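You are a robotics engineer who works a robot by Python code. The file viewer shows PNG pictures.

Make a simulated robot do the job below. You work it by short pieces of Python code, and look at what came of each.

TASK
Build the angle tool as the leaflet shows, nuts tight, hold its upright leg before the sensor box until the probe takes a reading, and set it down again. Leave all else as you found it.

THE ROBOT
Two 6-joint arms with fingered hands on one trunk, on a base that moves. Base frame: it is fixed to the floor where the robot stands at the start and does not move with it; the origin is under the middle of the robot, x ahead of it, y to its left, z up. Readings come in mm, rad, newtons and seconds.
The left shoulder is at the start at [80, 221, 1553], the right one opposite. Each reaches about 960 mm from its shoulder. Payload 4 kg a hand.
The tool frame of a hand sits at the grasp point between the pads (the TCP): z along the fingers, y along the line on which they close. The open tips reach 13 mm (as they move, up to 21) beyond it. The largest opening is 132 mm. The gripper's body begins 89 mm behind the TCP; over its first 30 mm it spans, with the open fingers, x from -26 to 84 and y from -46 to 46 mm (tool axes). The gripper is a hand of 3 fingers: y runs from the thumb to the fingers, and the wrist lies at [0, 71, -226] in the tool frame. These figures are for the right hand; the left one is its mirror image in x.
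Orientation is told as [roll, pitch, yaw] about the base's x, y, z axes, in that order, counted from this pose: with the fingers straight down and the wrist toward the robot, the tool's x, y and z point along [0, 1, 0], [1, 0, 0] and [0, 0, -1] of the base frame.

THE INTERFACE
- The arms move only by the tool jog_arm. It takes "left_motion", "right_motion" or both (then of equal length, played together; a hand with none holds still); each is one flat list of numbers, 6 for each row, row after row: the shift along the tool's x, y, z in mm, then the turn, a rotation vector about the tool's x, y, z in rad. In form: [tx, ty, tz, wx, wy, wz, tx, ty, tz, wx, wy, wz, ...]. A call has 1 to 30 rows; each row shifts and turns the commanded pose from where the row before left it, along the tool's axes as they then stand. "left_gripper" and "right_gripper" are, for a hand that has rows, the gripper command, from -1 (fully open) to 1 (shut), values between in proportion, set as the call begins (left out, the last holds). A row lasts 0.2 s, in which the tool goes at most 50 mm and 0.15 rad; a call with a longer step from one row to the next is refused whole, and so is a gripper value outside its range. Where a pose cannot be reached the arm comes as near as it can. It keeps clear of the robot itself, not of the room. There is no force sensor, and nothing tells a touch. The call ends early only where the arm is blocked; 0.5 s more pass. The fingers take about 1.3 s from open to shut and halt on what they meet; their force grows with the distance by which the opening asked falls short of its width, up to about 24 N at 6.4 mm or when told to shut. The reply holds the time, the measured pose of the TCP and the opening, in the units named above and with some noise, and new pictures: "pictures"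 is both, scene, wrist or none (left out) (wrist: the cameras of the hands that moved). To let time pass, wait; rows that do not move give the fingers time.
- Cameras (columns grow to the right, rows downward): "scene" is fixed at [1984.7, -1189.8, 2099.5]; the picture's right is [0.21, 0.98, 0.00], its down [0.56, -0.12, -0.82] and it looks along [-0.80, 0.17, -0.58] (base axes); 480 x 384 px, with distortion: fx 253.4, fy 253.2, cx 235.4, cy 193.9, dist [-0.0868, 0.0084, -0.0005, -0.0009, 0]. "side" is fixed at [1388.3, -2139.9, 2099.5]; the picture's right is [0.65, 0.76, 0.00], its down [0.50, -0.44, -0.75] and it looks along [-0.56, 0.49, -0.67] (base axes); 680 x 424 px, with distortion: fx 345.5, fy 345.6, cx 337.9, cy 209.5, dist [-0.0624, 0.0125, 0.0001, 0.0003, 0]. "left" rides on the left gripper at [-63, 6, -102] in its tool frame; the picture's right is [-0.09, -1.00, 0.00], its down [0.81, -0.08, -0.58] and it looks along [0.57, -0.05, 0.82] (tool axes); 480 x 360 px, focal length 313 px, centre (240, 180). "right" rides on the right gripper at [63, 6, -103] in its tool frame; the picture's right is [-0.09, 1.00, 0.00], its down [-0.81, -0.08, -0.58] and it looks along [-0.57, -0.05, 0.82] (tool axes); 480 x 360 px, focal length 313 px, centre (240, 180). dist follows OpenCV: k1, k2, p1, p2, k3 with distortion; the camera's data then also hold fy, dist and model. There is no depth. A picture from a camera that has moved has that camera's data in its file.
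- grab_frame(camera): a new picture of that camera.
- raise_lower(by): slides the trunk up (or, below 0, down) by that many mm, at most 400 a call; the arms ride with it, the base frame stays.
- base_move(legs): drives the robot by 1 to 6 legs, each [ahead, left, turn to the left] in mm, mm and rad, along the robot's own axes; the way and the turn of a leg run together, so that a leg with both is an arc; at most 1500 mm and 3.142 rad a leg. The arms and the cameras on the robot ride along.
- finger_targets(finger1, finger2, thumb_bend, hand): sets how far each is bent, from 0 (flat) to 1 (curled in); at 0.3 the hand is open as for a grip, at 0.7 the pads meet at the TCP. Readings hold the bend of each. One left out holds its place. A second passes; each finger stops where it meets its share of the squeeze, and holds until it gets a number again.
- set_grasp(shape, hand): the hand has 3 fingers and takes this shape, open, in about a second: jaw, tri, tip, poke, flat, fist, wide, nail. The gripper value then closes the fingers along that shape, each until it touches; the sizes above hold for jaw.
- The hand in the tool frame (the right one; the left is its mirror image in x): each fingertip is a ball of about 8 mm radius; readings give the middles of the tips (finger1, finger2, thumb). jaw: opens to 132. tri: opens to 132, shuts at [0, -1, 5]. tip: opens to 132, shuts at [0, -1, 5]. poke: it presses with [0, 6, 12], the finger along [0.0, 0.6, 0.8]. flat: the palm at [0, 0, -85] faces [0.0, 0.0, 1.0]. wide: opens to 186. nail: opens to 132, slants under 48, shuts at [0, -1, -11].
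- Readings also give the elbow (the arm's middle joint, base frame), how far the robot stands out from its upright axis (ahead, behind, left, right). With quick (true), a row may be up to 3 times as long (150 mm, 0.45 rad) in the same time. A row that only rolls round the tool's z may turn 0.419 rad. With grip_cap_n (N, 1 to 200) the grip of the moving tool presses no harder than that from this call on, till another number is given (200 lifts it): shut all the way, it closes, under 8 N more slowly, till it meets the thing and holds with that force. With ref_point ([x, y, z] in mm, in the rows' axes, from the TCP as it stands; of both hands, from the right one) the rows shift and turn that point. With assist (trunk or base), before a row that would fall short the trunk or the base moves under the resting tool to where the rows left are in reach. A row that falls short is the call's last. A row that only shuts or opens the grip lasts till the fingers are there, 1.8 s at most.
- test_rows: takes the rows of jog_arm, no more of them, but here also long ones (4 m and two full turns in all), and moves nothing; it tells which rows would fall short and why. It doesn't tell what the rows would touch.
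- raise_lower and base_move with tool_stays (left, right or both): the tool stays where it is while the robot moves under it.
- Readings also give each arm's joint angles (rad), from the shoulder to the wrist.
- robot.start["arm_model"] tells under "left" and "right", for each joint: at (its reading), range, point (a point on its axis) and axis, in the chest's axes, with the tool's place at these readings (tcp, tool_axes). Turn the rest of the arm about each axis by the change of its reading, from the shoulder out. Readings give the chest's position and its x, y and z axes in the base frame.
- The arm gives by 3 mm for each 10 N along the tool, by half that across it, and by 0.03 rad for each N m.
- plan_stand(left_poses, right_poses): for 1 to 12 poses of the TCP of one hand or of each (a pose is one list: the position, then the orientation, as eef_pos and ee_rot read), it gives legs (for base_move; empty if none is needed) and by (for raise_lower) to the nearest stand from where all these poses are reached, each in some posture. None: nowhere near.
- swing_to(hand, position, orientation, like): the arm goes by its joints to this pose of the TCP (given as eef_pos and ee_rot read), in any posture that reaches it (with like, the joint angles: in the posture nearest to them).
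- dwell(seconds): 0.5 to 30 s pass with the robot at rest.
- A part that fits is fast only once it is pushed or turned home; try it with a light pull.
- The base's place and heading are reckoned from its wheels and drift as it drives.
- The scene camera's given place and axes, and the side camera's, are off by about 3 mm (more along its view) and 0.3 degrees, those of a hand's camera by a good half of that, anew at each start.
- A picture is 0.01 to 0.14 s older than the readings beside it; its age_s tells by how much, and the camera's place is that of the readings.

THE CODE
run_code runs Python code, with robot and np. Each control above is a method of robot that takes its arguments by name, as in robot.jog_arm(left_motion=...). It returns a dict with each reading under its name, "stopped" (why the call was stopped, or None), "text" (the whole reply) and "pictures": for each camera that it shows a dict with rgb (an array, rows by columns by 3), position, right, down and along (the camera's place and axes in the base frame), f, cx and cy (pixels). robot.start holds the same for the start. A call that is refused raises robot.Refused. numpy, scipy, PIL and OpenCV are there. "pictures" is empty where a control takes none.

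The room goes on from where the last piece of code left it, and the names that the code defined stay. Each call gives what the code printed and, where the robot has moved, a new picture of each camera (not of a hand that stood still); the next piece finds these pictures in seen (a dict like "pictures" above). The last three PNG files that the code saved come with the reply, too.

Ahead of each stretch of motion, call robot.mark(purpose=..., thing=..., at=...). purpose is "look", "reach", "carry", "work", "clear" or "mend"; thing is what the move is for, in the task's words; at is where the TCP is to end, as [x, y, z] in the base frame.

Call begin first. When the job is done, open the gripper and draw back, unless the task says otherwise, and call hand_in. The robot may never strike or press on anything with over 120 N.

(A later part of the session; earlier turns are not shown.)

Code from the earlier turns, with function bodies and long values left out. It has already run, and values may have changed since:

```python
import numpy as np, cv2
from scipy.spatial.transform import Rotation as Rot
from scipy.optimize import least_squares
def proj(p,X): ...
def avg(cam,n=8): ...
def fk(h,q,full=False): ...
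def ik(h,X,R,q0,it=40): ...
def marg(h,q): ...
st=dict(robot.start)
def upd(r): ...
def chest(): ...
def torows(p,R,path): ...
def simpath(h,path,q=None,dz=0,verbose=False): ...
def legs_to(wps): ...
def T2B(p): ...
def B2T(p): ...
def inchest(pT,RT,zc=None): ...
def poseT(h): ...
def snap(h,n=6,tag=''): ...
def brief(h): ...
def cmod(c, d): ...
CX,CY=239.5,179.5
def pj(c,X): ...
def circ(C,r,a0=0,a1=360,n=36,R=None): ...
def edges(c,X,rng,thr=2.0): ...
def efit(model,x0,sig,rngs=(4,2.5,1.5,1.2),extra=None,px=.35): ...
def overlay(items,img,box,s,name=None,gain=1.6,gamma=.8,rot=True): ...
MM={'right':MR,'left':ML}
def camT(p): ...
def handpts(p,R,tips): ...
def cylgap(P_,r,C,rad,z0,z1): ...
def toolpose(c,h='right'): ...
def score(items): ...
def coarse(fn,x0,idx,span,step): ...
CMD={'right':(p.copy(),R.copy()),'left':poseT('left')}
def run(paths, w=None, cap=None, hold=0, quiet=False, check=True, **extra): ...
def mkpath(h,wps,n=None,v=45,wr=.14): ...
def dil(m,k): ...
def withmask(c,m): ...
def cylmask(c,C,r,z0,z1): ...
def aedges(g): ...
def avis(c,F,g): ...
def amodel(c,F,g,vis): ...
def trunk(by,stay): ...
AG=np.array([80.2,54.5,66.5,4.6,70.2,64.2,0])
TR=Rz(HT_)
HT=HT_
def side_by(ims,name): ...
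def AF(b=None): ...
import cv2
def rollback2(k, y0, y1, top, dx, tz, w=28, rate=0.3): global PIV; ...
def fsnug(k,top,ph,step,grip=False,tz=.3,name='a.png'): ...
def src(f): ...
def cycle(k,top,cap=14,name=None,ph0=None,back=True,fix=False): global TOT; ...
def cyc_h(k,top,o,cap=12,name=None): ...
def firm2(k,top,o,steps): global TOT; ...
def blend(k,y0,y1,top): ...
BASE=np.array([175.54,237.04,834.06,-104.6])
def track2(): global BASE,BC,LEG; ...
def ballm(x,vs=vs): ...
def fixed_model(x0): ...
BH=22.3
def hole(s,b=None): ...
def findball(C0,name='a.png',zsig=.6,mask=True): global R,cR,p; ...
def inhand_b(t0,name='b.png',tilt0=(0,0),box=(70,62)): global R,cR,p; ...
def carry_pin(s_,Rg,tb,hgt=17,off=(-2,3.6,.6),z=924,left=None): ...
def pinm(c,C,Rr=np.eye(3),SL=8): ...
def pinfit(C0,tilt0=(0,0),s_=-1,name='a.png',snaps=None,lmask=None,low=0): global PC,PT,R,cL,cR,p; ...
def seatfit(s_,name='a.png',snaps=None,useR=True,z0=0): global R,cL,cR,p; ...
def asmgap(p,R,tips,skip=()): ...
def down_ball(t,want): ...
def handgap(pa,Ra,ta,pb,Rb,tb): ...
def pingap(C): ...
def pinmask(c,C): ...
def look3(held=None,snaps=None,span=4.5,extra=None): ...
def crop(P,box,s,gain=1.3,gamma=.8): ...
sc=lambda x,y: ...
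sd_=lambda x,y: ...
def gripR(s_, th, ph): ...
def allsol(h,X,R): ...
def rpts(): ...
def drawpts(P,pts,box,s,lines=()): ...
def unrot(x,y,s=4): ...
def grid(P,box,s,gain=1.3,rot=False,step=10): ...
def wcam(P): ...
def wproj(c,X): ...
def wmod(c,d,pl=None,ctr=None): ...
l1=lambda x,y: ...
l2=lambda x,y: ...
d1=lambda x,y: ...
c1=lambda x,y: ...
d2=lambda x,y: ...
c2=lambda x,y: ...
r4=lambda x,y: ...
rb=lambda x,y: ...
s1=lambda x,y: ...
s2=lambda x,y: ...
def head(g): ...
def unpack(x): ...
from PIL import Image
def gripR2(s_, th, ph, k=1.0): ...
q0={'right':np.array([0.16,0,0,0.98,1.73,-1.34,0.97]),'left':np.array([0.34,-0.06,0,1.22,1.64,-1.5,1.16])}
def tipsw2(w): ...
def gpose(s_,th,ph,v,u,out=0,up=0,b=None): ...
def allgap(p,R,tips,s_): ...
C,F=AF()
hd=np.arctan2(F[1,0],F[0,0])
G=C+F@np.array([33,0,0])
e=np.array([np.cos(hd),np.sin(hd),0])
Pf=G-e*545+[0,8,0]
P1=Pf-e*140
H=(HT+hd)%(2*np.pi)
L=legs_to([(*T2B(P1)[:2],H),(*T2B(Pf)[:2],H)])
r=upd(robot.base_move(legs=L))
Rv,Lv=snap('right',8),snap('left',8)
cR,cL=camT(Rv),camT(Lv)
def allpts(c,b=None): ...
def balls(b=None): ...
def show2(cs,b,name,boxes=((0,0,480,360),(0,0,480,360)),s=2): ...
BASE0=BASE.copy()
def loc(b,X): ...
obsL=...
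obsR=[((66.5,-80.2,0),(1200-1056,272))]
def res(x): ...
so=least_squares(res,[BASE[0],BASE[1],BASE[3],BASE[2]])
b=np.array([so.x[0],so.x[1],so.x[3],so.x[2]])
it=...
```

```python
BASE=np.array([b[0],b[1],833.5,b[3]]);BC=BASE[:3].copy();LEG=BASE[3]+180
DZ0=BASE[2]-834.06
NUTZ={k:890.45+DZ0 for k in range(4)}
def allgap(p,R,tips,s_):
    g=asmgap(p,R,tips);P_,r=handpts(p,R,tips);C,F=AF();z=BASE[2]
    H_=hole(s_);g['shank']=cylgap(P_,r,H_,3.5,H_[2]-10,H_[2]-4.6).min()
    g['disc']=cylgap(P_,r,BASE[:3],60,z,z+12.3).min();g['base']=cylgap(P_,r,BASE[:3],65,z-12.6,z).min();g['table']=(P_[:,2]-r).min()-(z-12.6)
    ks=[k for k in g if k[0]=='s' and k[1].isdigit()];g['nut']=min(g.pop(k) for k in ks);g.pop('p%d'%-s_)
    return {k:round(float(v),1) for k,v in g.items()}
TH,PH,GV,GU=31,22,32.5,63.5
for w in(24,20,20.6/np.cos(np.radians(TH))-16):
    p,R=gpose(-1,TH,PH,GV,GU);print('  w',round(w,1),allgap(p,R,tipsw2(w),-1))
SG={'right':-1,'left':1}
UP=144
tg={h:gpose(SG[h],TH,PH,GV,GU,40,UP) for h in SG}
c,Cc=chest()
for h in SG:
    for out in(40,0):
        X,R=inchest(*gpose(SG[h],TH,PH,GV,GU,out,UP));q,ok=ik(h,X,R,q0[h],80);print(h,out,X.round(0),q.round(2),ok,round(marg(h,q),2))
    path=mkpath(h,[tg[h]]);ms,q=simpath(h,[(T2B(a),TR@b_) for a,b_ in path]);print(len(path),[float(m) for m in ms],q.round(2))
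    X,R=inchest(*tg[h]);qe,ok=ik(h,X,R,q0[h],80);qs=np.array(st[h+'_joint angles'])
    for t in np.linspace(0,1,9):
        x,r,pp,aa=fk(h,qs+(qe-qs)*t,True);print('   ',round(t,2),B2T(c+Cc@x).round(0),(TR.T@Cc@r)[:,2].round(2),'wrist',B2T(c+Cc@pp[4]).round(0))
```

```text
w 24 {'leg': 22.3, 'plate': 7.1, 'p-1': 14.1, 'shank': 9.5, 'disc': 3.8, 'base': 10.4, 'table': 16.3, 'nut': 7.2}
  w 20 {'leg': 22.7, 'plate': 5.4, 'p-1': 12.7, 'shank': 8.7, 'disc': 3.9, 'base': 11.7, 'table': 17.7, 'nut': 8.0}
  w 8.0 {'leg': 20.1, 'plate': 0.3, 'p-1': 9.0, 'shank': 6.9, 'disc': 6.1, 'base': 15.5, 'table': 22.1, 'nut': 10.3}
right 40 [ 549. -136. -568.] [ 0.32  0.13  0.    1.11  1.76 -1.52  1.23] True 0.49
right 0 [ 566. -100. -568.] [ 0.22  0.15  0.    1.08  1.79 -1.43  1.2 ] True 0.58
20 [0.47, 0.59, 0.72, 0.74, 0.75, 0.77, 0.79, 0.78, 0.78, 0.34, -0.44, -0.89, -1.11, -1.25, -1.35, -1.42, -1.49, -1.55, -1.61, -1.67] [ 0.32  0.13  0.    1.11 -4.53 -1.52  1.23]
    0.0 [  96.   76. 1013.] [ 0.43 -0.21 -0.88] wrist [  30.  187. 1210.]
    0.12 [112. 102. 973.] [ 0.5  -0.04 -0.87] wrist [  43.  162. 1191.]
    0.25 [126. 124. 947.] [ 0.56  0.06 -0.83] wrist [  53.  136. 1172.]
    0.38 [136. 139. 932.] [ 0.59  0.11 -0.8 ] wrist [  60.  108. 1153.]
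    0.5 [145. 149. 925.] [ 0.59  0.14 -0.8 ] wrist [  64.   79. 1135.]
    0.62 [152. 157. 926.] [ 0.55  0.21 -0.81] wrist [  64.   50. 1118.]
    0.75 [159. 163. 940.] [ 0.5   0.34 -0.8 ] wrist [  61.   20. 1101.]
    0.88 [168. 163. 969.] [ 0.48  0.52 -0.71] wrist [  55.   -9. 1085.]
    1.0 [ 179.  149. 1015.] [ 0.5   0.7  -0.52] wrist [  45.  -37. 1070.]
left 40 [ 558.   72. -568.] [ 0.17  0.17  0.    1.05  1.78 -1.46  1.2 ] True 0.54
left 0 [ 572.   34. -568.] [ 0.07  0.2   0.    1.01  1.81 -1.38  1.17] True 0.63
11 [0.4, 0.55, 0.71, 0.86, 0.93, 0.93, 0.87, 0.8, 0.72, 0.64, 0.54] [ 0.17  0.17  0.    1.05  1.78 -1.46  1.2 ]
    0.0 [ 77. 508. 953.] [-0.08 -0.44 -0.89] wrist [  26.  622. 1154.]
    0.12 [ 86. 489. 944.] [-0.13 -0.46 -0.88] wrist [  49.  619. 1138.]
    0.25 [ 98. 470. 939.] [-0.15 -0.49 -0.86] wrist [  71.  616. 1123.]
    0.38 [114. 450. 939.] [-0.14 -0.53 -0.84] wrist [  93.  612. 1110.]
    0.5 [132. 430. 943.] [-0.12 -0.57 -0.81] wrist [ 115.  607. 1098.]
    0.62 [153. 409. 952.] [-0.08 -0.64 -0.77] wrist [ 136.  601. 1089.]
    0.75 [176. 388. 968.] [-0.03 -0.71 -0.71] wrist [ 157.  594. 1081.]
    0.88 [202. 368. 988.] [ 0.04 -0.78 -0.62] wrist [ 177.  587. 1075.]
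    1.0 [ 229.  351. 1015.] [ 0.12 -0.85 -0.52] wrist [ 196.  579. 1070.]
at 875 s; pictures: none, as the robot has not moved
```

```python
def jpath(h,target,qseed,wr=.14,n=None,bump=0):
    # orientation as the joints would turn it, TCP on a straight line
    c,Cc=chest();X,R=inchest(*target);qe,ok=ik(h,X,R,qseed,80);assert ok
    p0,R0_=CMD[h];qs,ok=ik(h,*inchest(p0,R0_),np.array(st[h+'_joint angles']),40)
    ts=np.linspace(0,1,201);Rs=[TR.T@Cc@fk(h,qs+(qe-qs)*t)[1] for t in ts]
    s=np.r_[0,np.cumsum([np.linalg.norm(Rot.from_matrix(a.T@b_).as_rotvec()) for a,b_ in zip(Rs[:-1],Rs[1:])])]
    n=n or int(np.ceil(s[-1]/wr));out=[]
    for k in range(1,n+1):
        t=np.interp(s[-1]*k/n,s,ts);f=k/n
        out.append((p0+(target[0]-p0)*f+[0,0,bump*np.sin(np.pi*f)],TR.T@Cc@fk(h,qs+(qe-qs)*t)[1] if k<n else target[1]))
    return out
pr=jpath('right',tg['right'],q0['right']);n=len(pr);pl=mkpath('left',[tg['left']],n=[n]);print(n)
for h,path in(('right',pr),('left',pl)):
    ms,q=simpath(h,[(T2B(a),TR@b_) for a,b_ in path]);print([float(m) for m in ms],q.round(2))
    print(min(min(asmgap(p,R,tipsw2(132 if i<7 else 24)).values()) for i,(p,R) in enumerate(path)))
t=robot.test_rows(right_motion=torows(*CMD['right'],pr),left_motion=torows(*CMD['left'],pl));print(t['text'][:500])
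```

```text
28
[0.34, 0.32, 0.3, 0.27, 0.25, 0.22, 0.2, 0.18, 0.16, 0.15, 0.14, 0.14, 0.14, 0.14, 0.15, 0.17, 0.19, 0.21, 0.24, 0.26, 0.29, 0.33, 0.36, 0.39, 0.42, 0.45, 0.47, 0.49] [ 0.32  0.13  0.    1.11  1.76 -1.52  1.23]
68.2
[0.31, 0.37, 0.43, 0.49, 0.55, 0.61, 0.67, 0.73, 0.79, 0.85, 0.89, 0.92, 0.94, 0.96, 0.94, 0.91, 0.89, 0.87, 0.84, 0.81, 0.78, 0.75, 0.72, 0.69, 0.65, 0.62, 0.58, 0.54] [ 0.17  0.17  0.    1.05  1.78 -1.46  1.2 ]
68.2
every row is in reach
left fingertips at the last pose, as now bent (base frame): [[131.0, -2114.0, 949.0], [146.0, -2095.0, 949.0], [78.0, -2058.0, 1077.0]]
right fingertips at the last pose, as now bent (base frame): [[-11.0, -1873.0, 950.0], [12.0, -1871.0, 949.0], [12.0, -1946.0, 1078.0]]
at 875 s; pictures: scene, side
```

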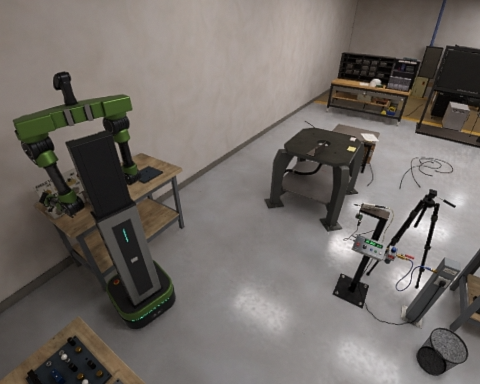

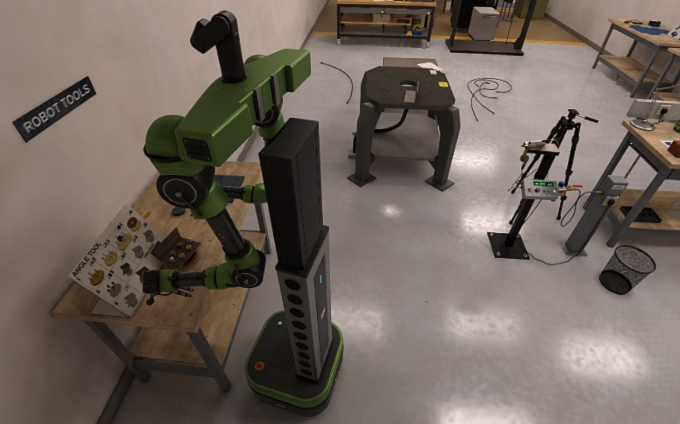

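```python
robot.mark(purpose='reach',thing='angle tool',at=[float(x) for x in T2B(gpose(-1,TH,PH,GV,GU)[0])])
r=run({'right':pr,'left':pl},w=22,cap=200)
Rv,Lv=snap('right',8),snap('left',8);cR,cL=camT(Rv),camT(Lv)
show2((cL,cR),BASE,'a.png')
for h in SG: print(h,CMD[h][0]-poseT(h)[0],Rot.from_matrix(CMD[h][1]@poseT(h)[1].T).as_rotvec())
```

```text
right T [ 179.24  147.81 1014.1 ] rpy [   0.11   59.24 -125.75] w 22.3 q [ 0.32  0.12  1.12  1.76 -1.52  1.23] tips [[12.9, 19.1, 4.6], [-11.4, 19.0, 4.8], [0.2, -19.6, 4.6]] zc 1585.0 t 881.9
left T [ 226.57  349.89 1015.2 ] rpy [-0.06 58.79 98.29] w 21.5 q [ 0.16  0.16  1.08  1.77 -1.46  1.21] tips [[-12.6, 19.7, 4.7], [12.0, 19.1, 4.6], [0.5, -20.4, 4.1]] zc 1585.0 t 881.9
right [0.06 1.32 0.62] [-0.  0.  0.]
left [ 2.35  1.57 -0.48] [-0. -0. -0.]
at 882 s; pictures: scene, right, left, side, a.png
```

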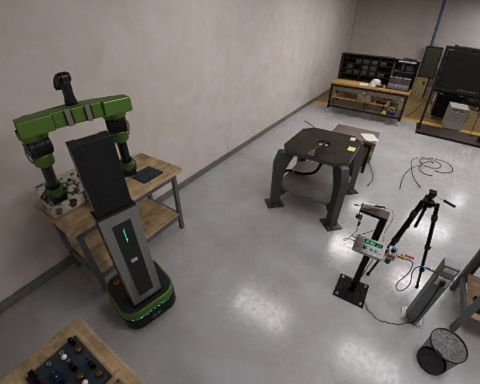

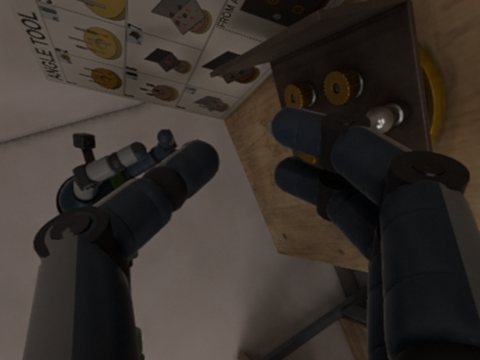

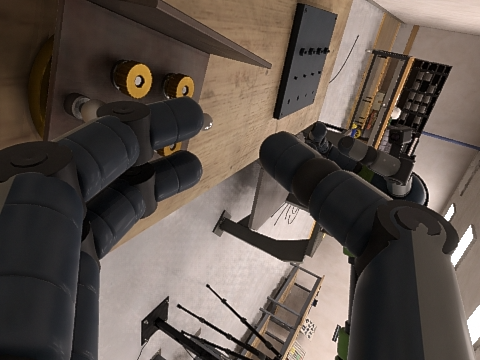

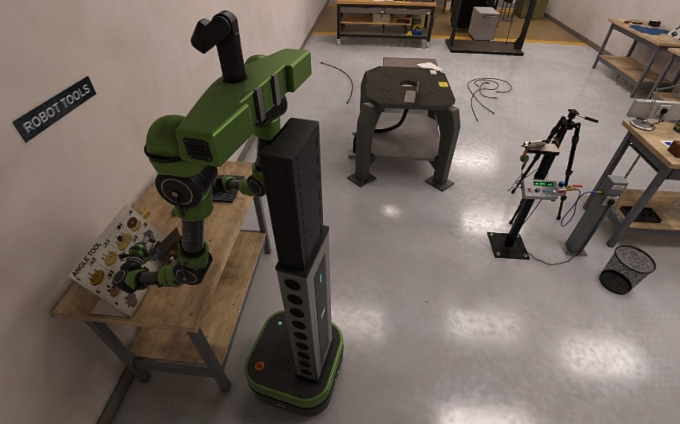

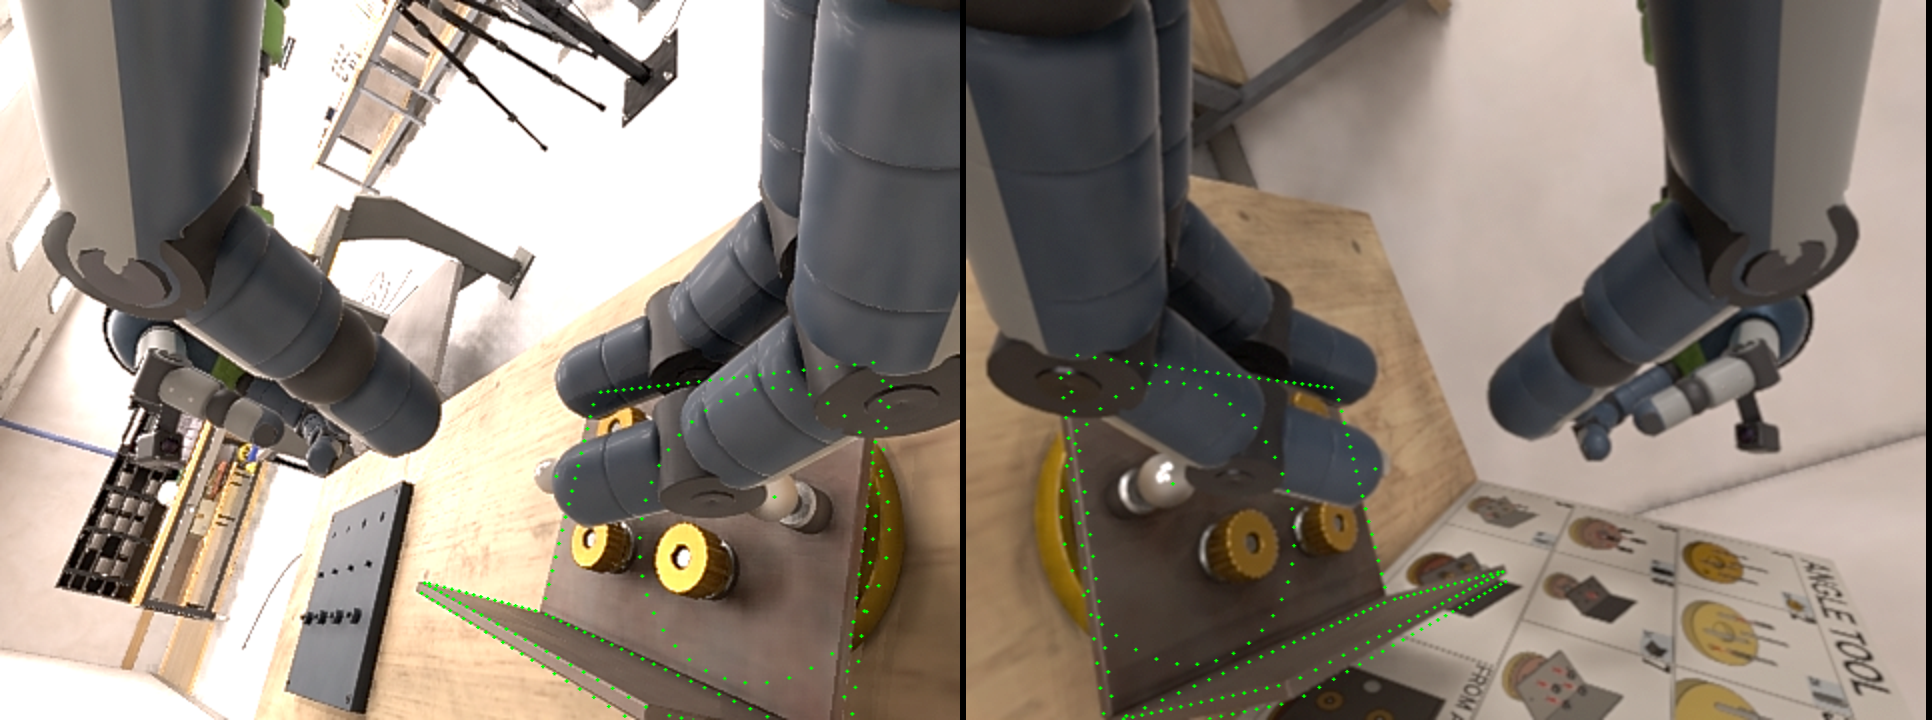

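```python
def rayT(c,u,v): r=c['M']@np.array([(u-CX)/c['f'],(v-CY)/c['f'],1]);return c['o'],r/np.linalg.norm(r)
def onzT(c,u,v,z): o,r=rayT(c,u,v);return o+r*(z-o[2])/r[2]
print('leaflet bottom-left',onzT(cR,224,120,821),'bottom edge',onzT(cR,268,78,821))
o,r=rayT(cR,47,81);print('top-left',[ (o+r*(l-o[1])/r[1]).round(0) for l in(590,606,620)])
c,Cc=chest()
for h in SG:
    x,r_,pp,aa=fk(h,np.array(st[h+'_joint angles']),True);p,R=poseT(h)
    print(h,'wrist',B2T(c+Cc@pp[4]).round(0),'j6 axis',(TR.T@Cc@aa[4]).round(2),'cam',(p+R@np.array([-SG[h]*63,6,-103])).round(0))
A=avg('scene',6);Bp=avg('side',6)
ims=[]
for P,box,s in((A,(25,140,165,230),6),(Bp,(70,150,290,320),5)):
    im=crop(P,box,s,1.5)
    for h in SG:
        x,r_,pp,aa=fk(h,np.array(st[h+'_joint angles']),True);W=c+Cc@pp[4]+[15+10,-35+20,0];ax=Cc@aa[4]
        for u,v in proj(P,np.array([W,W+ax*50,W-ax*50,W-[0,0,100]])): cv2.circle(im,(int((u-box[0]+.5)*s),int((v-box[1]+.5)*s)),3,(255,0,0),-1)
    ims.append(im)
side_by(ims,'a.png')
```

```text
leaflet bottom-left [274.74 602.94 821.  ] bottom edge [276.89 405.14 821.  ]
top-left [array([ 420.,  590., 1088.]), array([ 427.,  606., 1089.]), array([ 433.,  620., 1089.])]
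right wrist [  39.  -38. 1072.] j6 axis [-0.18  0.32 -0.93] cam [ 177.   37. 1062.]
left wrist [ 189.  577. 1073.] j6 axis [0.33 0.19 0.93] cam [ 276.  449. 1063.]
at 882 s; pictures: a.png
```

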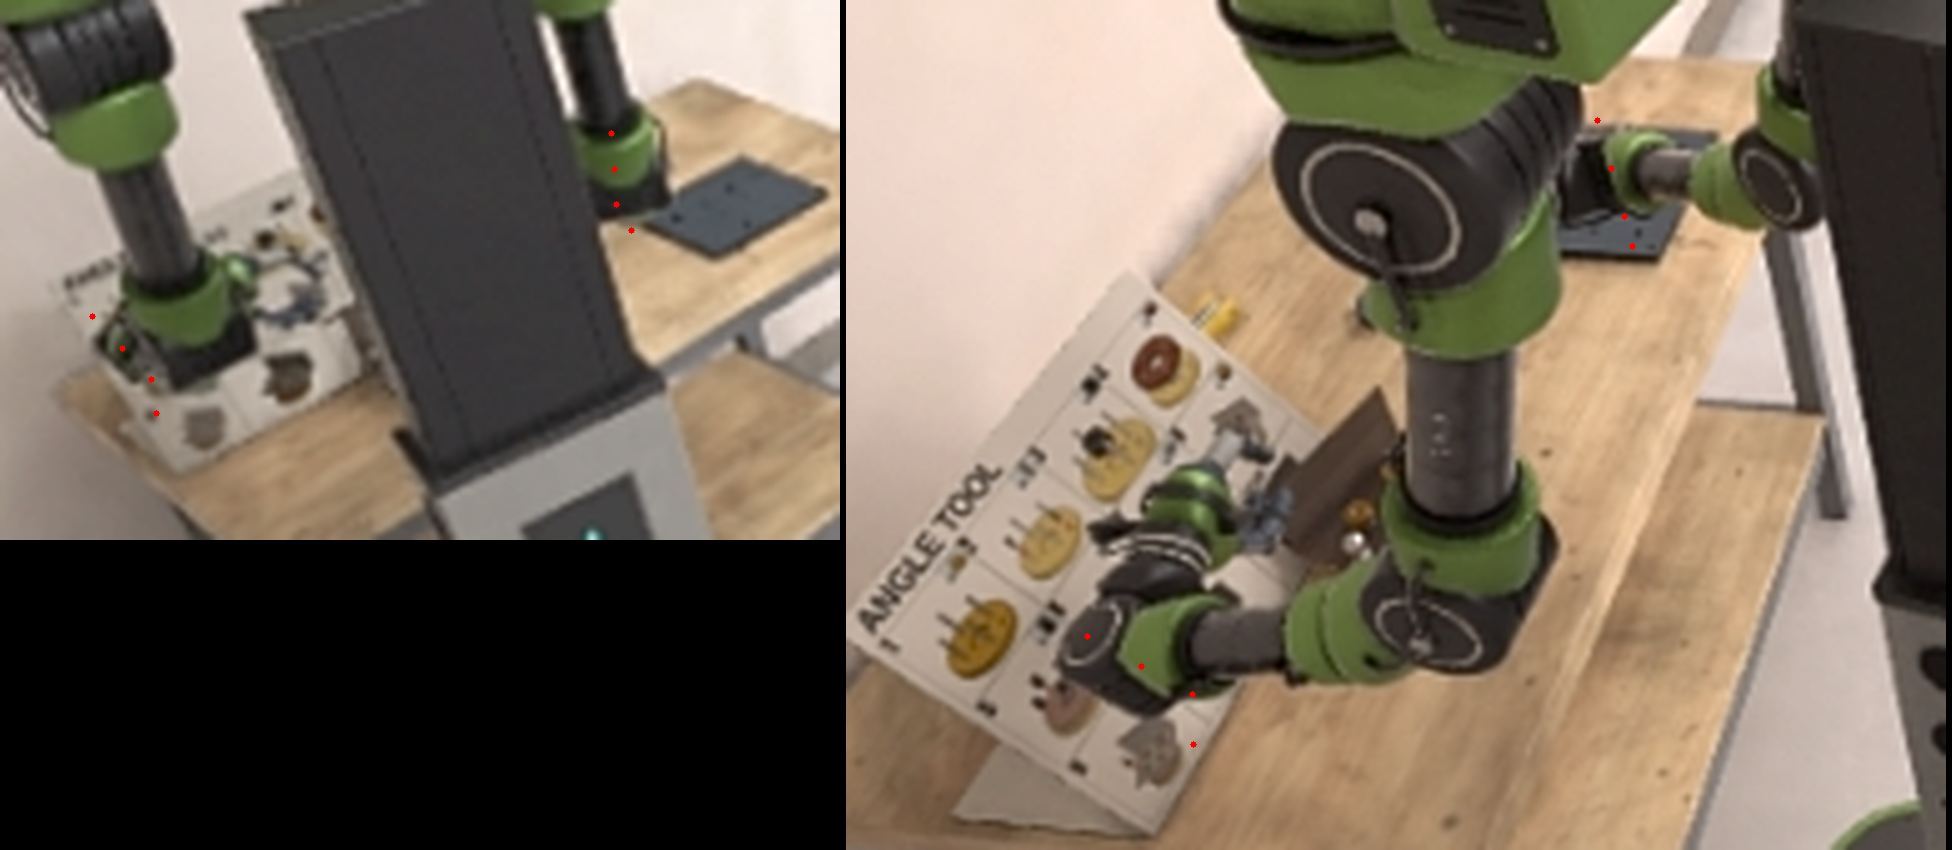

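```python
im=crop(Rv,(20,0,340,200),6,2.0);Image.fromarray(im).save('a.png')
```

```text
at 882 s; pictures: a.png
```

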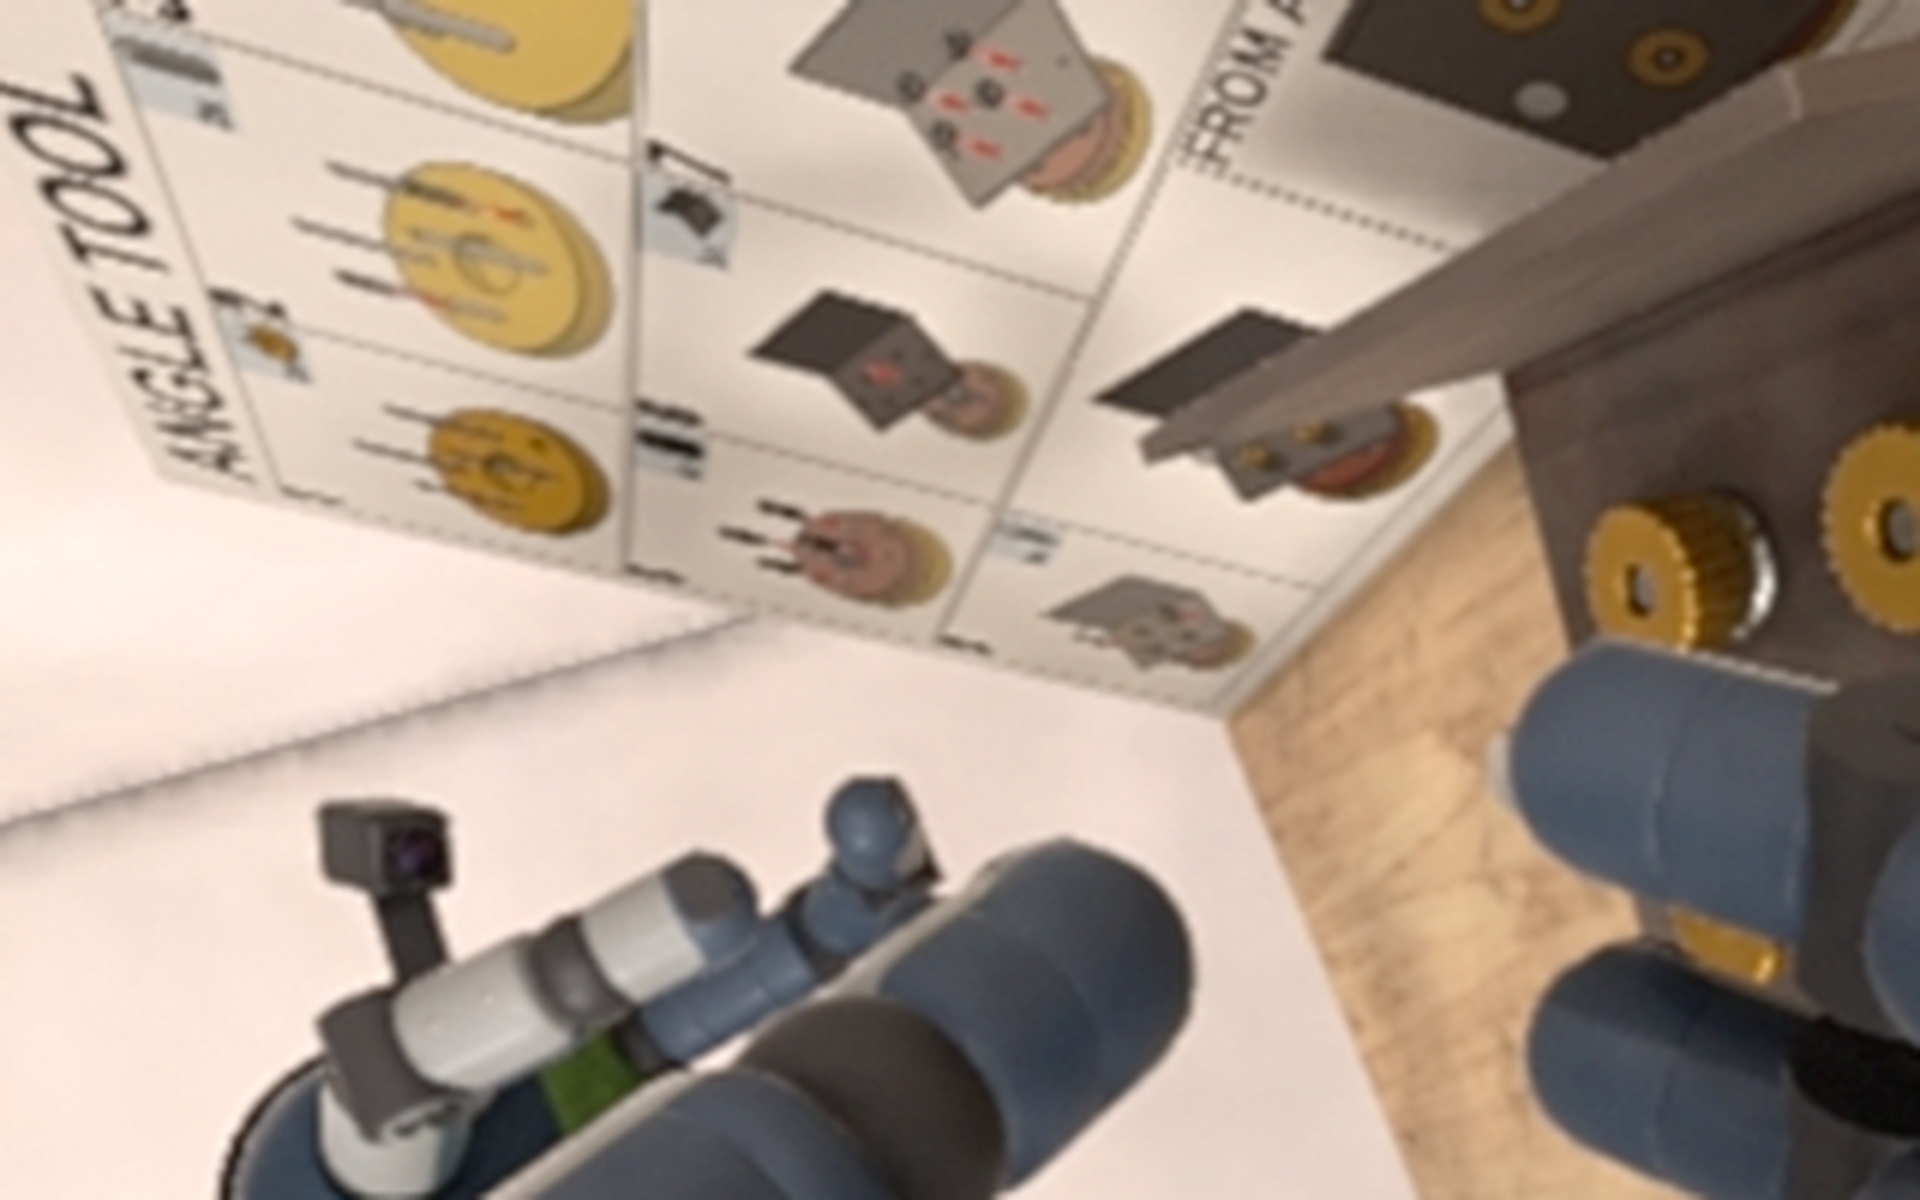

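```python
U=lambda x,y:(20+x/6-.5,y/6-.5)
BLc=onzT(cR,*U(1226,718),821);Be=onzT(cR,*U(1518,435),821);print(BLc,Be)
e1=(Be-BLc);e1/=np.linalg.norm(e1)
o,r=rayT(cR,*U(160,478));TLc=o+r*((BLc-o)@e1)/(r@e1);print(TLc,np.linalg.norm(TLc-BLc),e1)
nL=np.cross(e1,TLc-BLc);nL/=np.linalg.norm(nL);nL*=np.sign(nL[2]);print(nL)
def cambox(h,p,R):
    M=R@MM[h];o=p+R@np.array([-SG[h]*63,6,-103])
    return np.array([o+M@np.array([x,y,z]) for x in(-14,14) for y in(-12,12) for z in(-24,0)])
for out in(40,0):
  for ph in(22,26,30):
    p,R=gpose(1,TH,ph,GV,GU,out);X=cambox('left',p,R);print(out,ph,((X-BLc)@nL).min().round(1),((X-p)@R)[:,0].min().round(0))
X=cambox('left',*poseT('left'));side_by([overlay([(cR,X)],Rv,(50,110,130,180),10,rot=False)],'a.png')
```

```text
[276.27 602.17 821.  ] [278.83 389.9  821.  ]
[ 429.03  604.01 1088.61] 308.144953301634 [ 0.01 -1.    0.  ]
[-0.87 -0.01  0.5 ]
40 22 27.8 -88.0
40 26 37.9 -88.0
40 30 48.2 -88.0
0 22 23.2 -88.0
0 26 30.9 -88.0
0 30 38.9 -88.0
at 882 s; pictures: a.png
```

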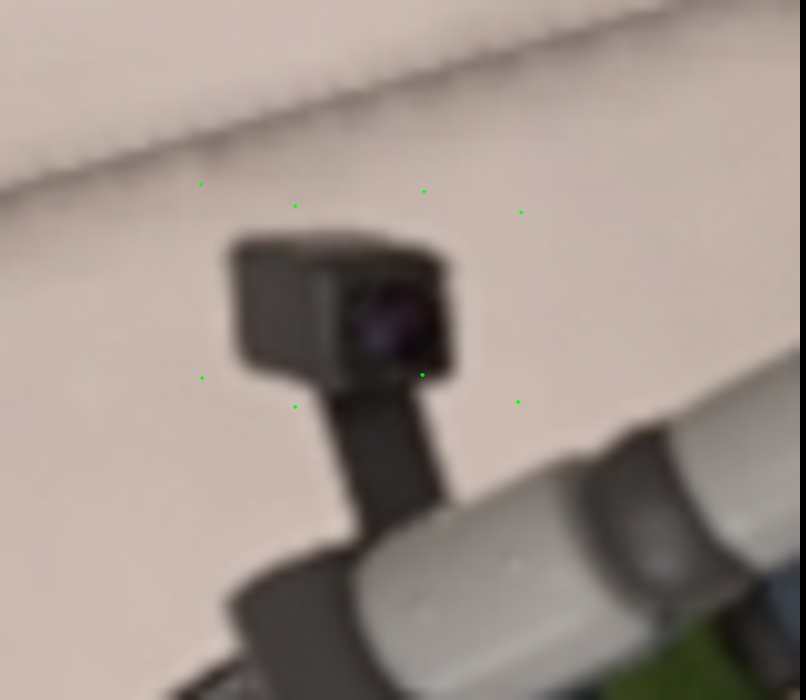

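```python
trunk(-UP,None)
Rv,Lv=snap('right',8),snap('left',8);cR,cL=camT(Rv),camT(Lv)
show2((cL,cR),BASE,'a.png')
```

```text
time: 884.1
left T [225.87 349.74 870.6 ] rpy [-0.17 58.61 98.06] w 21.5 q [ 0.16  0.15  1.08  1.77 -1.46  1.21] tips [[-12.6, 19.7, 4.7], [12.0, 19.1, 4.6], [0.5, -20.4, 4.1]] zc 1440.6 t 884.1
  cmd-read [3.06 1.72 0.12]
right T [177.59 149.27 871.6 ] rpy [   0.11   59.24 -125.75] w 22.3 q [ 0.32  0.12  1.13  1.76 -1.52  1.23] tips [[12.9, 19.1, 4.6], [-11.4, 19.0, 4.8], [0.2, -19.6, 4.6]] zc 1440.6 t 884.1
  cmd-read [ 1.71 -0.15 -0.88]
at 884 s; pictures: scene, right, left, side, a.png
```

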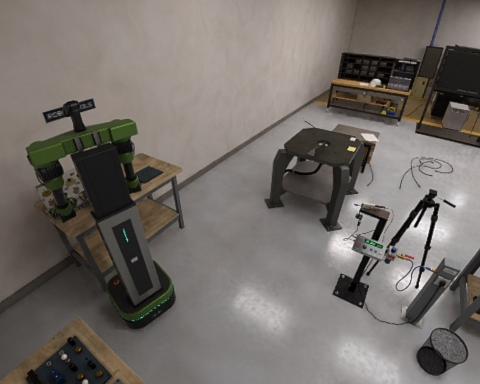

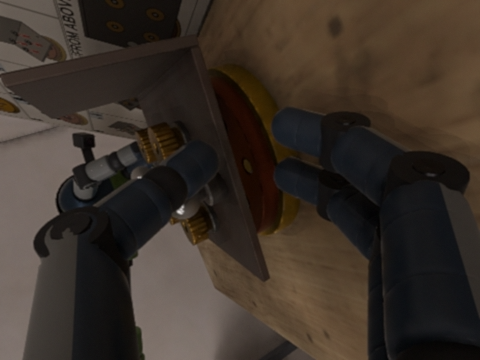

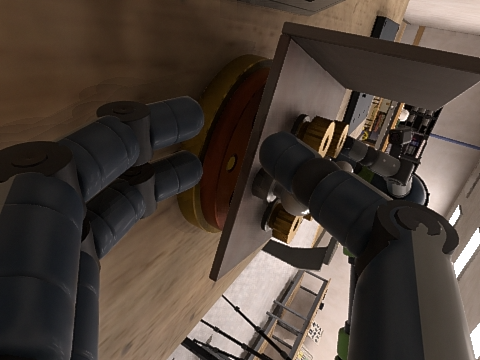

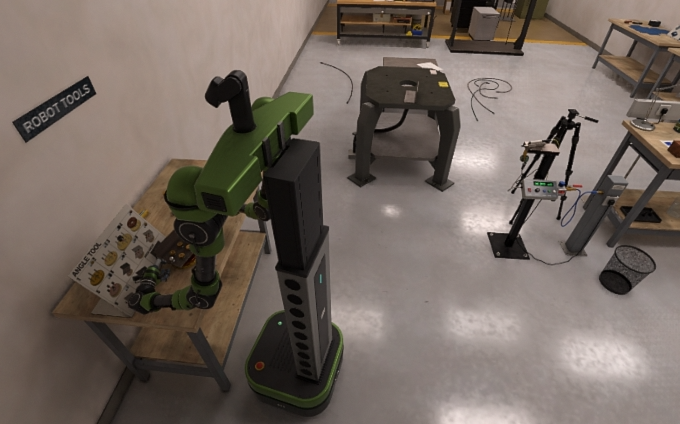

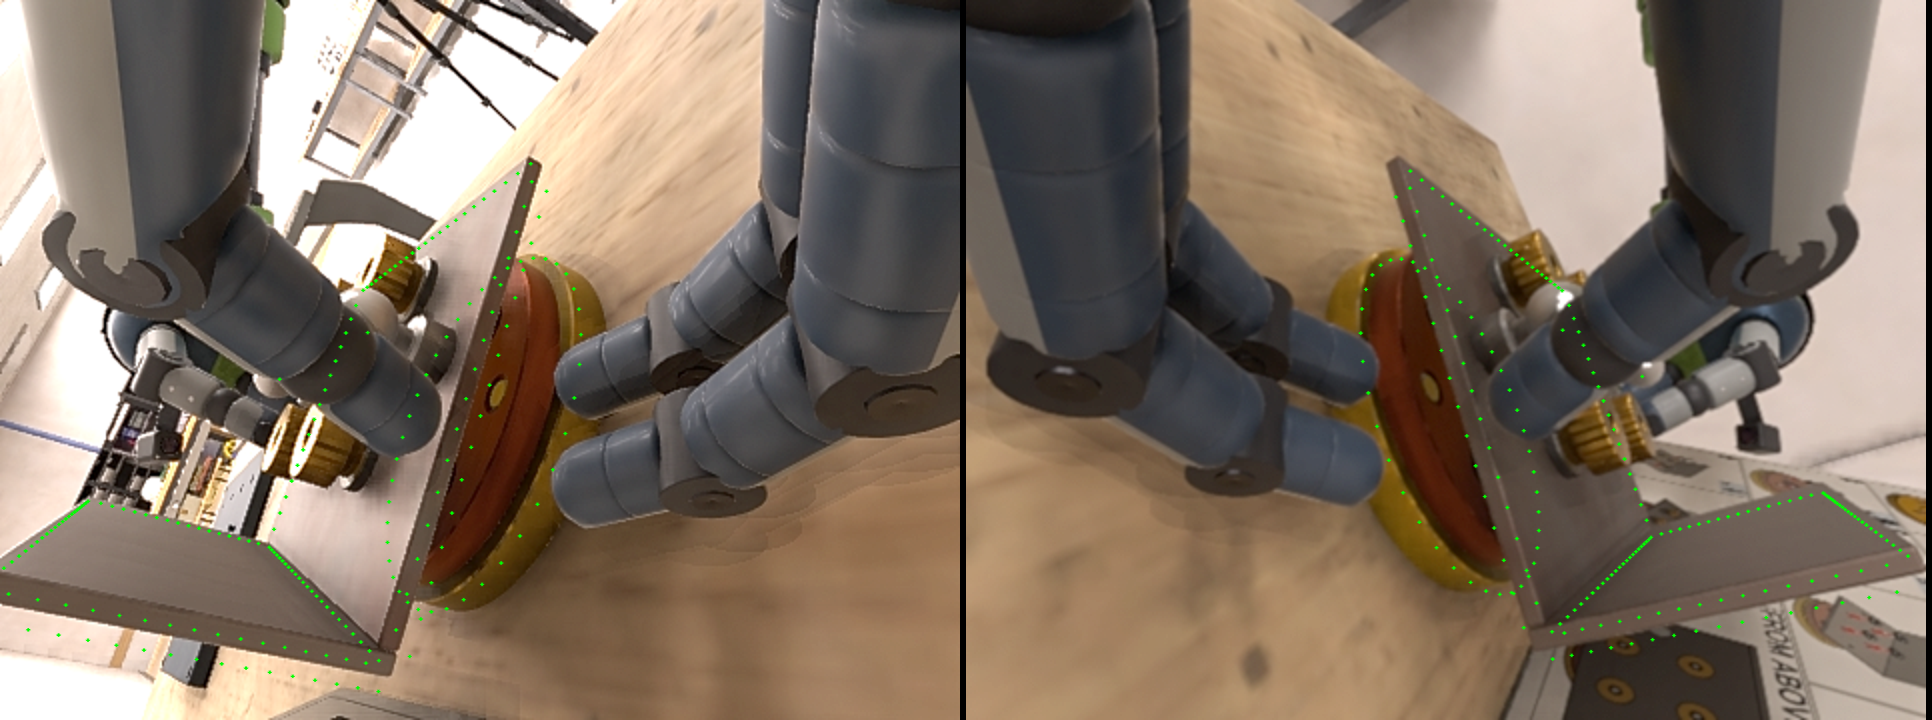

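```python
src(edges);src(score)
def ownmask(c,h):
    p,R=toolpose(c,h);P_,r=handpts(p,R,st[h+'_fingertips']);m=np.zeros((360,480),np.uint8);Y=(P_-c['o'])@c['M']
    for (u,v),z,rr in zip(pj(c,P_),Y[:,2],r):
        if z>15: cv2.circle(m,(int(round(u)),int(round(v))),int(c['f']*(rr+1.5)/z*np.linalg.norm([1,(u-CX)/c['f'],(v-CY)/c['f']])+1),1,-1)
    return m>0
PF=(np.zeros(3),np.eye(3))
def platecam(c,F=None):
    C,Fm=F or AF();return dict(c,o=Fm.T@(c['o']-C),M=Fm.T@c['M'])
def pmodel(c):
    vis={k:v for k,v in avis(c,PF,AG).items() if k[0] not in 'SB'};return amodel(c,PF,AG,vis)
def relfit(c,h,span=(4.5,4.5,3),sig=(3,3,3,10,10,10)):
    # c: camera in the plate's frame (guess) -> fitted
    m=ownmask(c,h)
    for s in ((26,28),(26,-28),(-26,28),(-26,-28)): m=m|dil(cylmask(c,np.r_[s,19.2],13,-19.2,1),3)
    for s in(-1,1): m=m|dil(cylmask(c,np.r_[0,s*64.2,31],9,-31,1),3)
    cm=withmask(c,m);it=pmodel(cm);f=lambda d:[(cmod(cm,d),X) for _,X in it]
    d=coarse(f,np.zeros(6),(0,1,2),span,(.75,.75,.75)) if span else np.zeros(6)
    d,sd,q=efit(f,d,sig,(3,2,1.5,1));print(h,'fit',d.round(1),sd.round(2),q);return cmod(c,d)
def showrel(cs,name='a.png'): side_by([overlay(pmodel(c),c['img'],(0,0,480,360),2) for c in cs],name)
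PC={'left':relfit(platecam(cL),'left'),'right':relfit(platecam(cR),'right')}
showrel([PC['left'],PC['right']])
C,F=AF()
for h in SG:
    p,R=toolpose(PC[h],h);pc,Rc=CMD[h];print(h,'true',p.round(1),'cmd',(F.T@(pc-C)).round(1),'rot true-cmd (mrad, plate axes)',(1000*Rot.from_matrix(R@(F.T@Rc).T).as_rotvec()).round(0))
```

```text
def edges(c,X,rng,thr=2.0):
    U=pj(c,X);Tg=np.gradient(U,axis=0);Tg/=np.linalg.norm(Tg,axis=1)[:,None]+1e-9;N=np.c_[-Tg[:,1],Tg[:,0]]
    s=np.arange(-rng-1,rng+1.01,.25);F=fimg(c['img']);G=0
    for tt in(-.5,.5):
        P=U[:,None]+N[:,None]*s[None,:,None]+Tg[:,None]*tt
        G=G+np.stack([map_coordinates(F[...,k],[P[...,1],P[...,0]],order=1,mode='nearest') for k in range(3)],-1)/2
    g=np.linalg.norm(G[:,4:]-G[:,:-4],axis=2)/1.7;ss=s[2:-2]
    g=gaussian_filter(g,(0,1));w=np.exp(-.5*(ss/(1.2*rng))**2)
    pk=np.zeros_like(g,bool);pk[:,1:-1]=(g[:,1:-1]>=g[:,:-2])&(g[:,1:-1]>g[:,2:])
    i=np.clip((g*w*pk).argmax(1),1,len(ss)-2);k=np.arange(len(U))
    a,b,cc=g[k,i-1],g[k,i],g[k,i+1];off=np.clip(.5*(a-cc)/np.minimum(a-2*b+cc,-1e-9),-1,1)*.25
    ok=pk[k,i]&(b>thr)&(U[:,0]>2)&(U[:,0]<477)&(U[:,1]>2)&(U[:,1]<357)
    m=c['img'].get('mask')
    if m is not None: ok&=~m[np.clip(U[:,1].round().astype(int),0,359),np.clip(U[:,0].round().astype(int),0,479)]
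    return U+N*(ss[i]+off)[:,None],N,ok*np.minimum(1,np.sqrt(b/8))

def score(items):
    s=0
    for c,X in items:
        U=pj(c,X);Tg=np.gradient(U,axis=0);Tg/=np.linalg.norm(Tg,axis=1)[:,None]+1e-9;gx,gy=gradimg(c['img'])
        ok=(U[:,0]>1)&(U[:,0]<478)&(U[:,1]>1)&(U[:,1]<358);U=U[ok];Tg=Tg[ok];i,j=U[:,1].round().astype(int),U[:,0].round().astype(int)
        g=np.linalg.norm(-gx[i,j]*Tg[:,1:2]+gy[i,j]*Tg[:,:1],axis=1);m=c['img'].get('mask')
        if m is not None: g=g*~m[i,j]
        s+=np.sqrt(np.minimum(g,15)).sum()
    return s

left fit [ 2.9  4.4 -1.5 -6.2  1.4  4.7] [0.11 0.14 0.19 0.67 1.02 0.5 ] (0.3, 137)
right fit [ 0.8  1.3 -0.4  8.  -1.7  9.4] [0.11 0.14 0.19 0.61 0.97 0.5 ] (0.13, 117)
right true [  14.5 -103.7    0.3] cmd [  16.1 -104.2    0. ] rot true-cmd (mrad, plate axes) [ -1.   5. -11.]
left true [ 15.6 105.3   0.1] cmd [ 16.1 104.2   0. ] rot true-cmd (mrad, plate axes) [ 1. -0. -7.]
at 884 s; pictures: a.png
```

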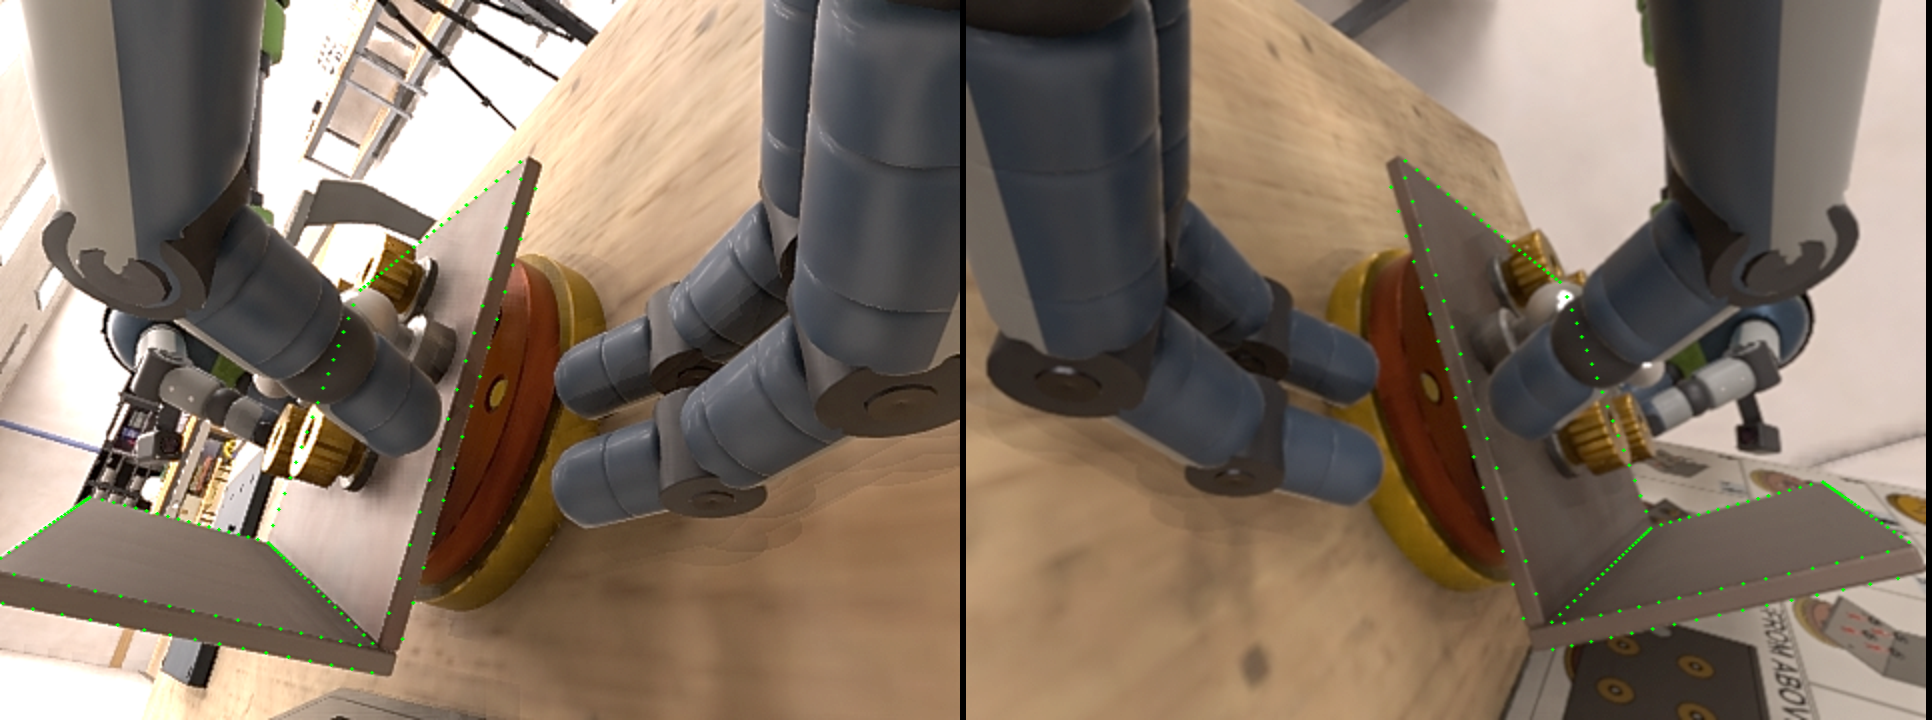

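```python
C,F=AF();paths={}
for h in SG:
    p,R=toolpose(PC[h],h);pc,Rc=CMD[h];off=pc-(C+F@p)
    pt,Rt=gpose(SG[h],TH,PH,GV,GU,0,0.8);pt=pt+off
    paths[h]=[(pc+(pt-pc)*f,Rt) for f in(.3,.6,.85,1)]
r=run(paths)
def relnow(name='a.png',span=(3,3,3)):
    global PC,Rv,Lv
    Rv,Lv=snap('right',8),snap('left',8)
    PC={'left':relfit(dict(PC['left'],img=Lv),'left',span),'right':relfit(dict(PC['right'],img=Rv),'right',span)}
    showrel([PC['left'],PC['right']],name)
    for h in SG:
        p,R=toolpose(PC[h],h);print(h,'tcp',p.round(1),'rot vs plan (deg v,u,z)',np.degrees(Rot.from_matrix(R@gripR(SG[h],TH,PH).T).as_rotvec()).round(1),'tips',[(p+R@np.array(t)).round(1) for t in st[h+'_fingertips']])
for h in SG: PC[h]=dict(PC[h],o=PC[h]['o']+F.T@(paths[h][-1][0]-(paths[h][0][0]-(paths[h][-1][0]-paths[h][0][0])*.3/.7)))
relnow()
```

```text
right T [203.47 179.2  870.6 ] rpy [   0.11   59.24 -125.75] w 22.3 q [ 0.22  0.14  1.09  1.79 -1.43  1.2 ] tips [[12.9, 19.1, 4.6], [-11.4, 19.0, 4.8], [0.2, -19.6, 4.6]] zc 1440.8 t 886.1
left T [233.3  309.61 871.9 ] rpy [-0.23 58.73 98.17] w 21.5 q [ 0.07  0.19  1.04  1.81 -1.37  1.18] tips [[-12.6, 19.7, 4.7], [12.0, 19.1, 4.6], [0.5, -20.4, 4.1]] zc 1440.8 t 886.1
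left fit [-0.  -0.5 -0.8  0.4  0.2 -0.8] [0.07 0.1  0.13 0.54 0.84 0.4 ] (0.15, 116)
right fit [ 0.8 -0.9 -0.6  1.6 -0.7 -1.7] [0.07 0.11 0.16 0.53 1.01 0.45] (0.17, 111)
right tcp [ 32.  -67.9   0.3] rot vs plan (deg v,u,z) [-0.   0.1 -0.7] tips [array([ 41.6, -78.3, -18.5]), array([ 19.3, -68.7, -18.5]), array([ 37.7, -55. ,  14.7])]
left tcp [31.1 66.6  0. ] rot vs plan (deg v,u,z) [ 0.1  0.  -0.3] tips [array([ 40.5,  76.9, -19.3]), array([ 17.8,  67.6, -18.7]), array([35.8, 53.3, 15.4])]
at 886 s; pictures: scene, right, left, side, a.png
```

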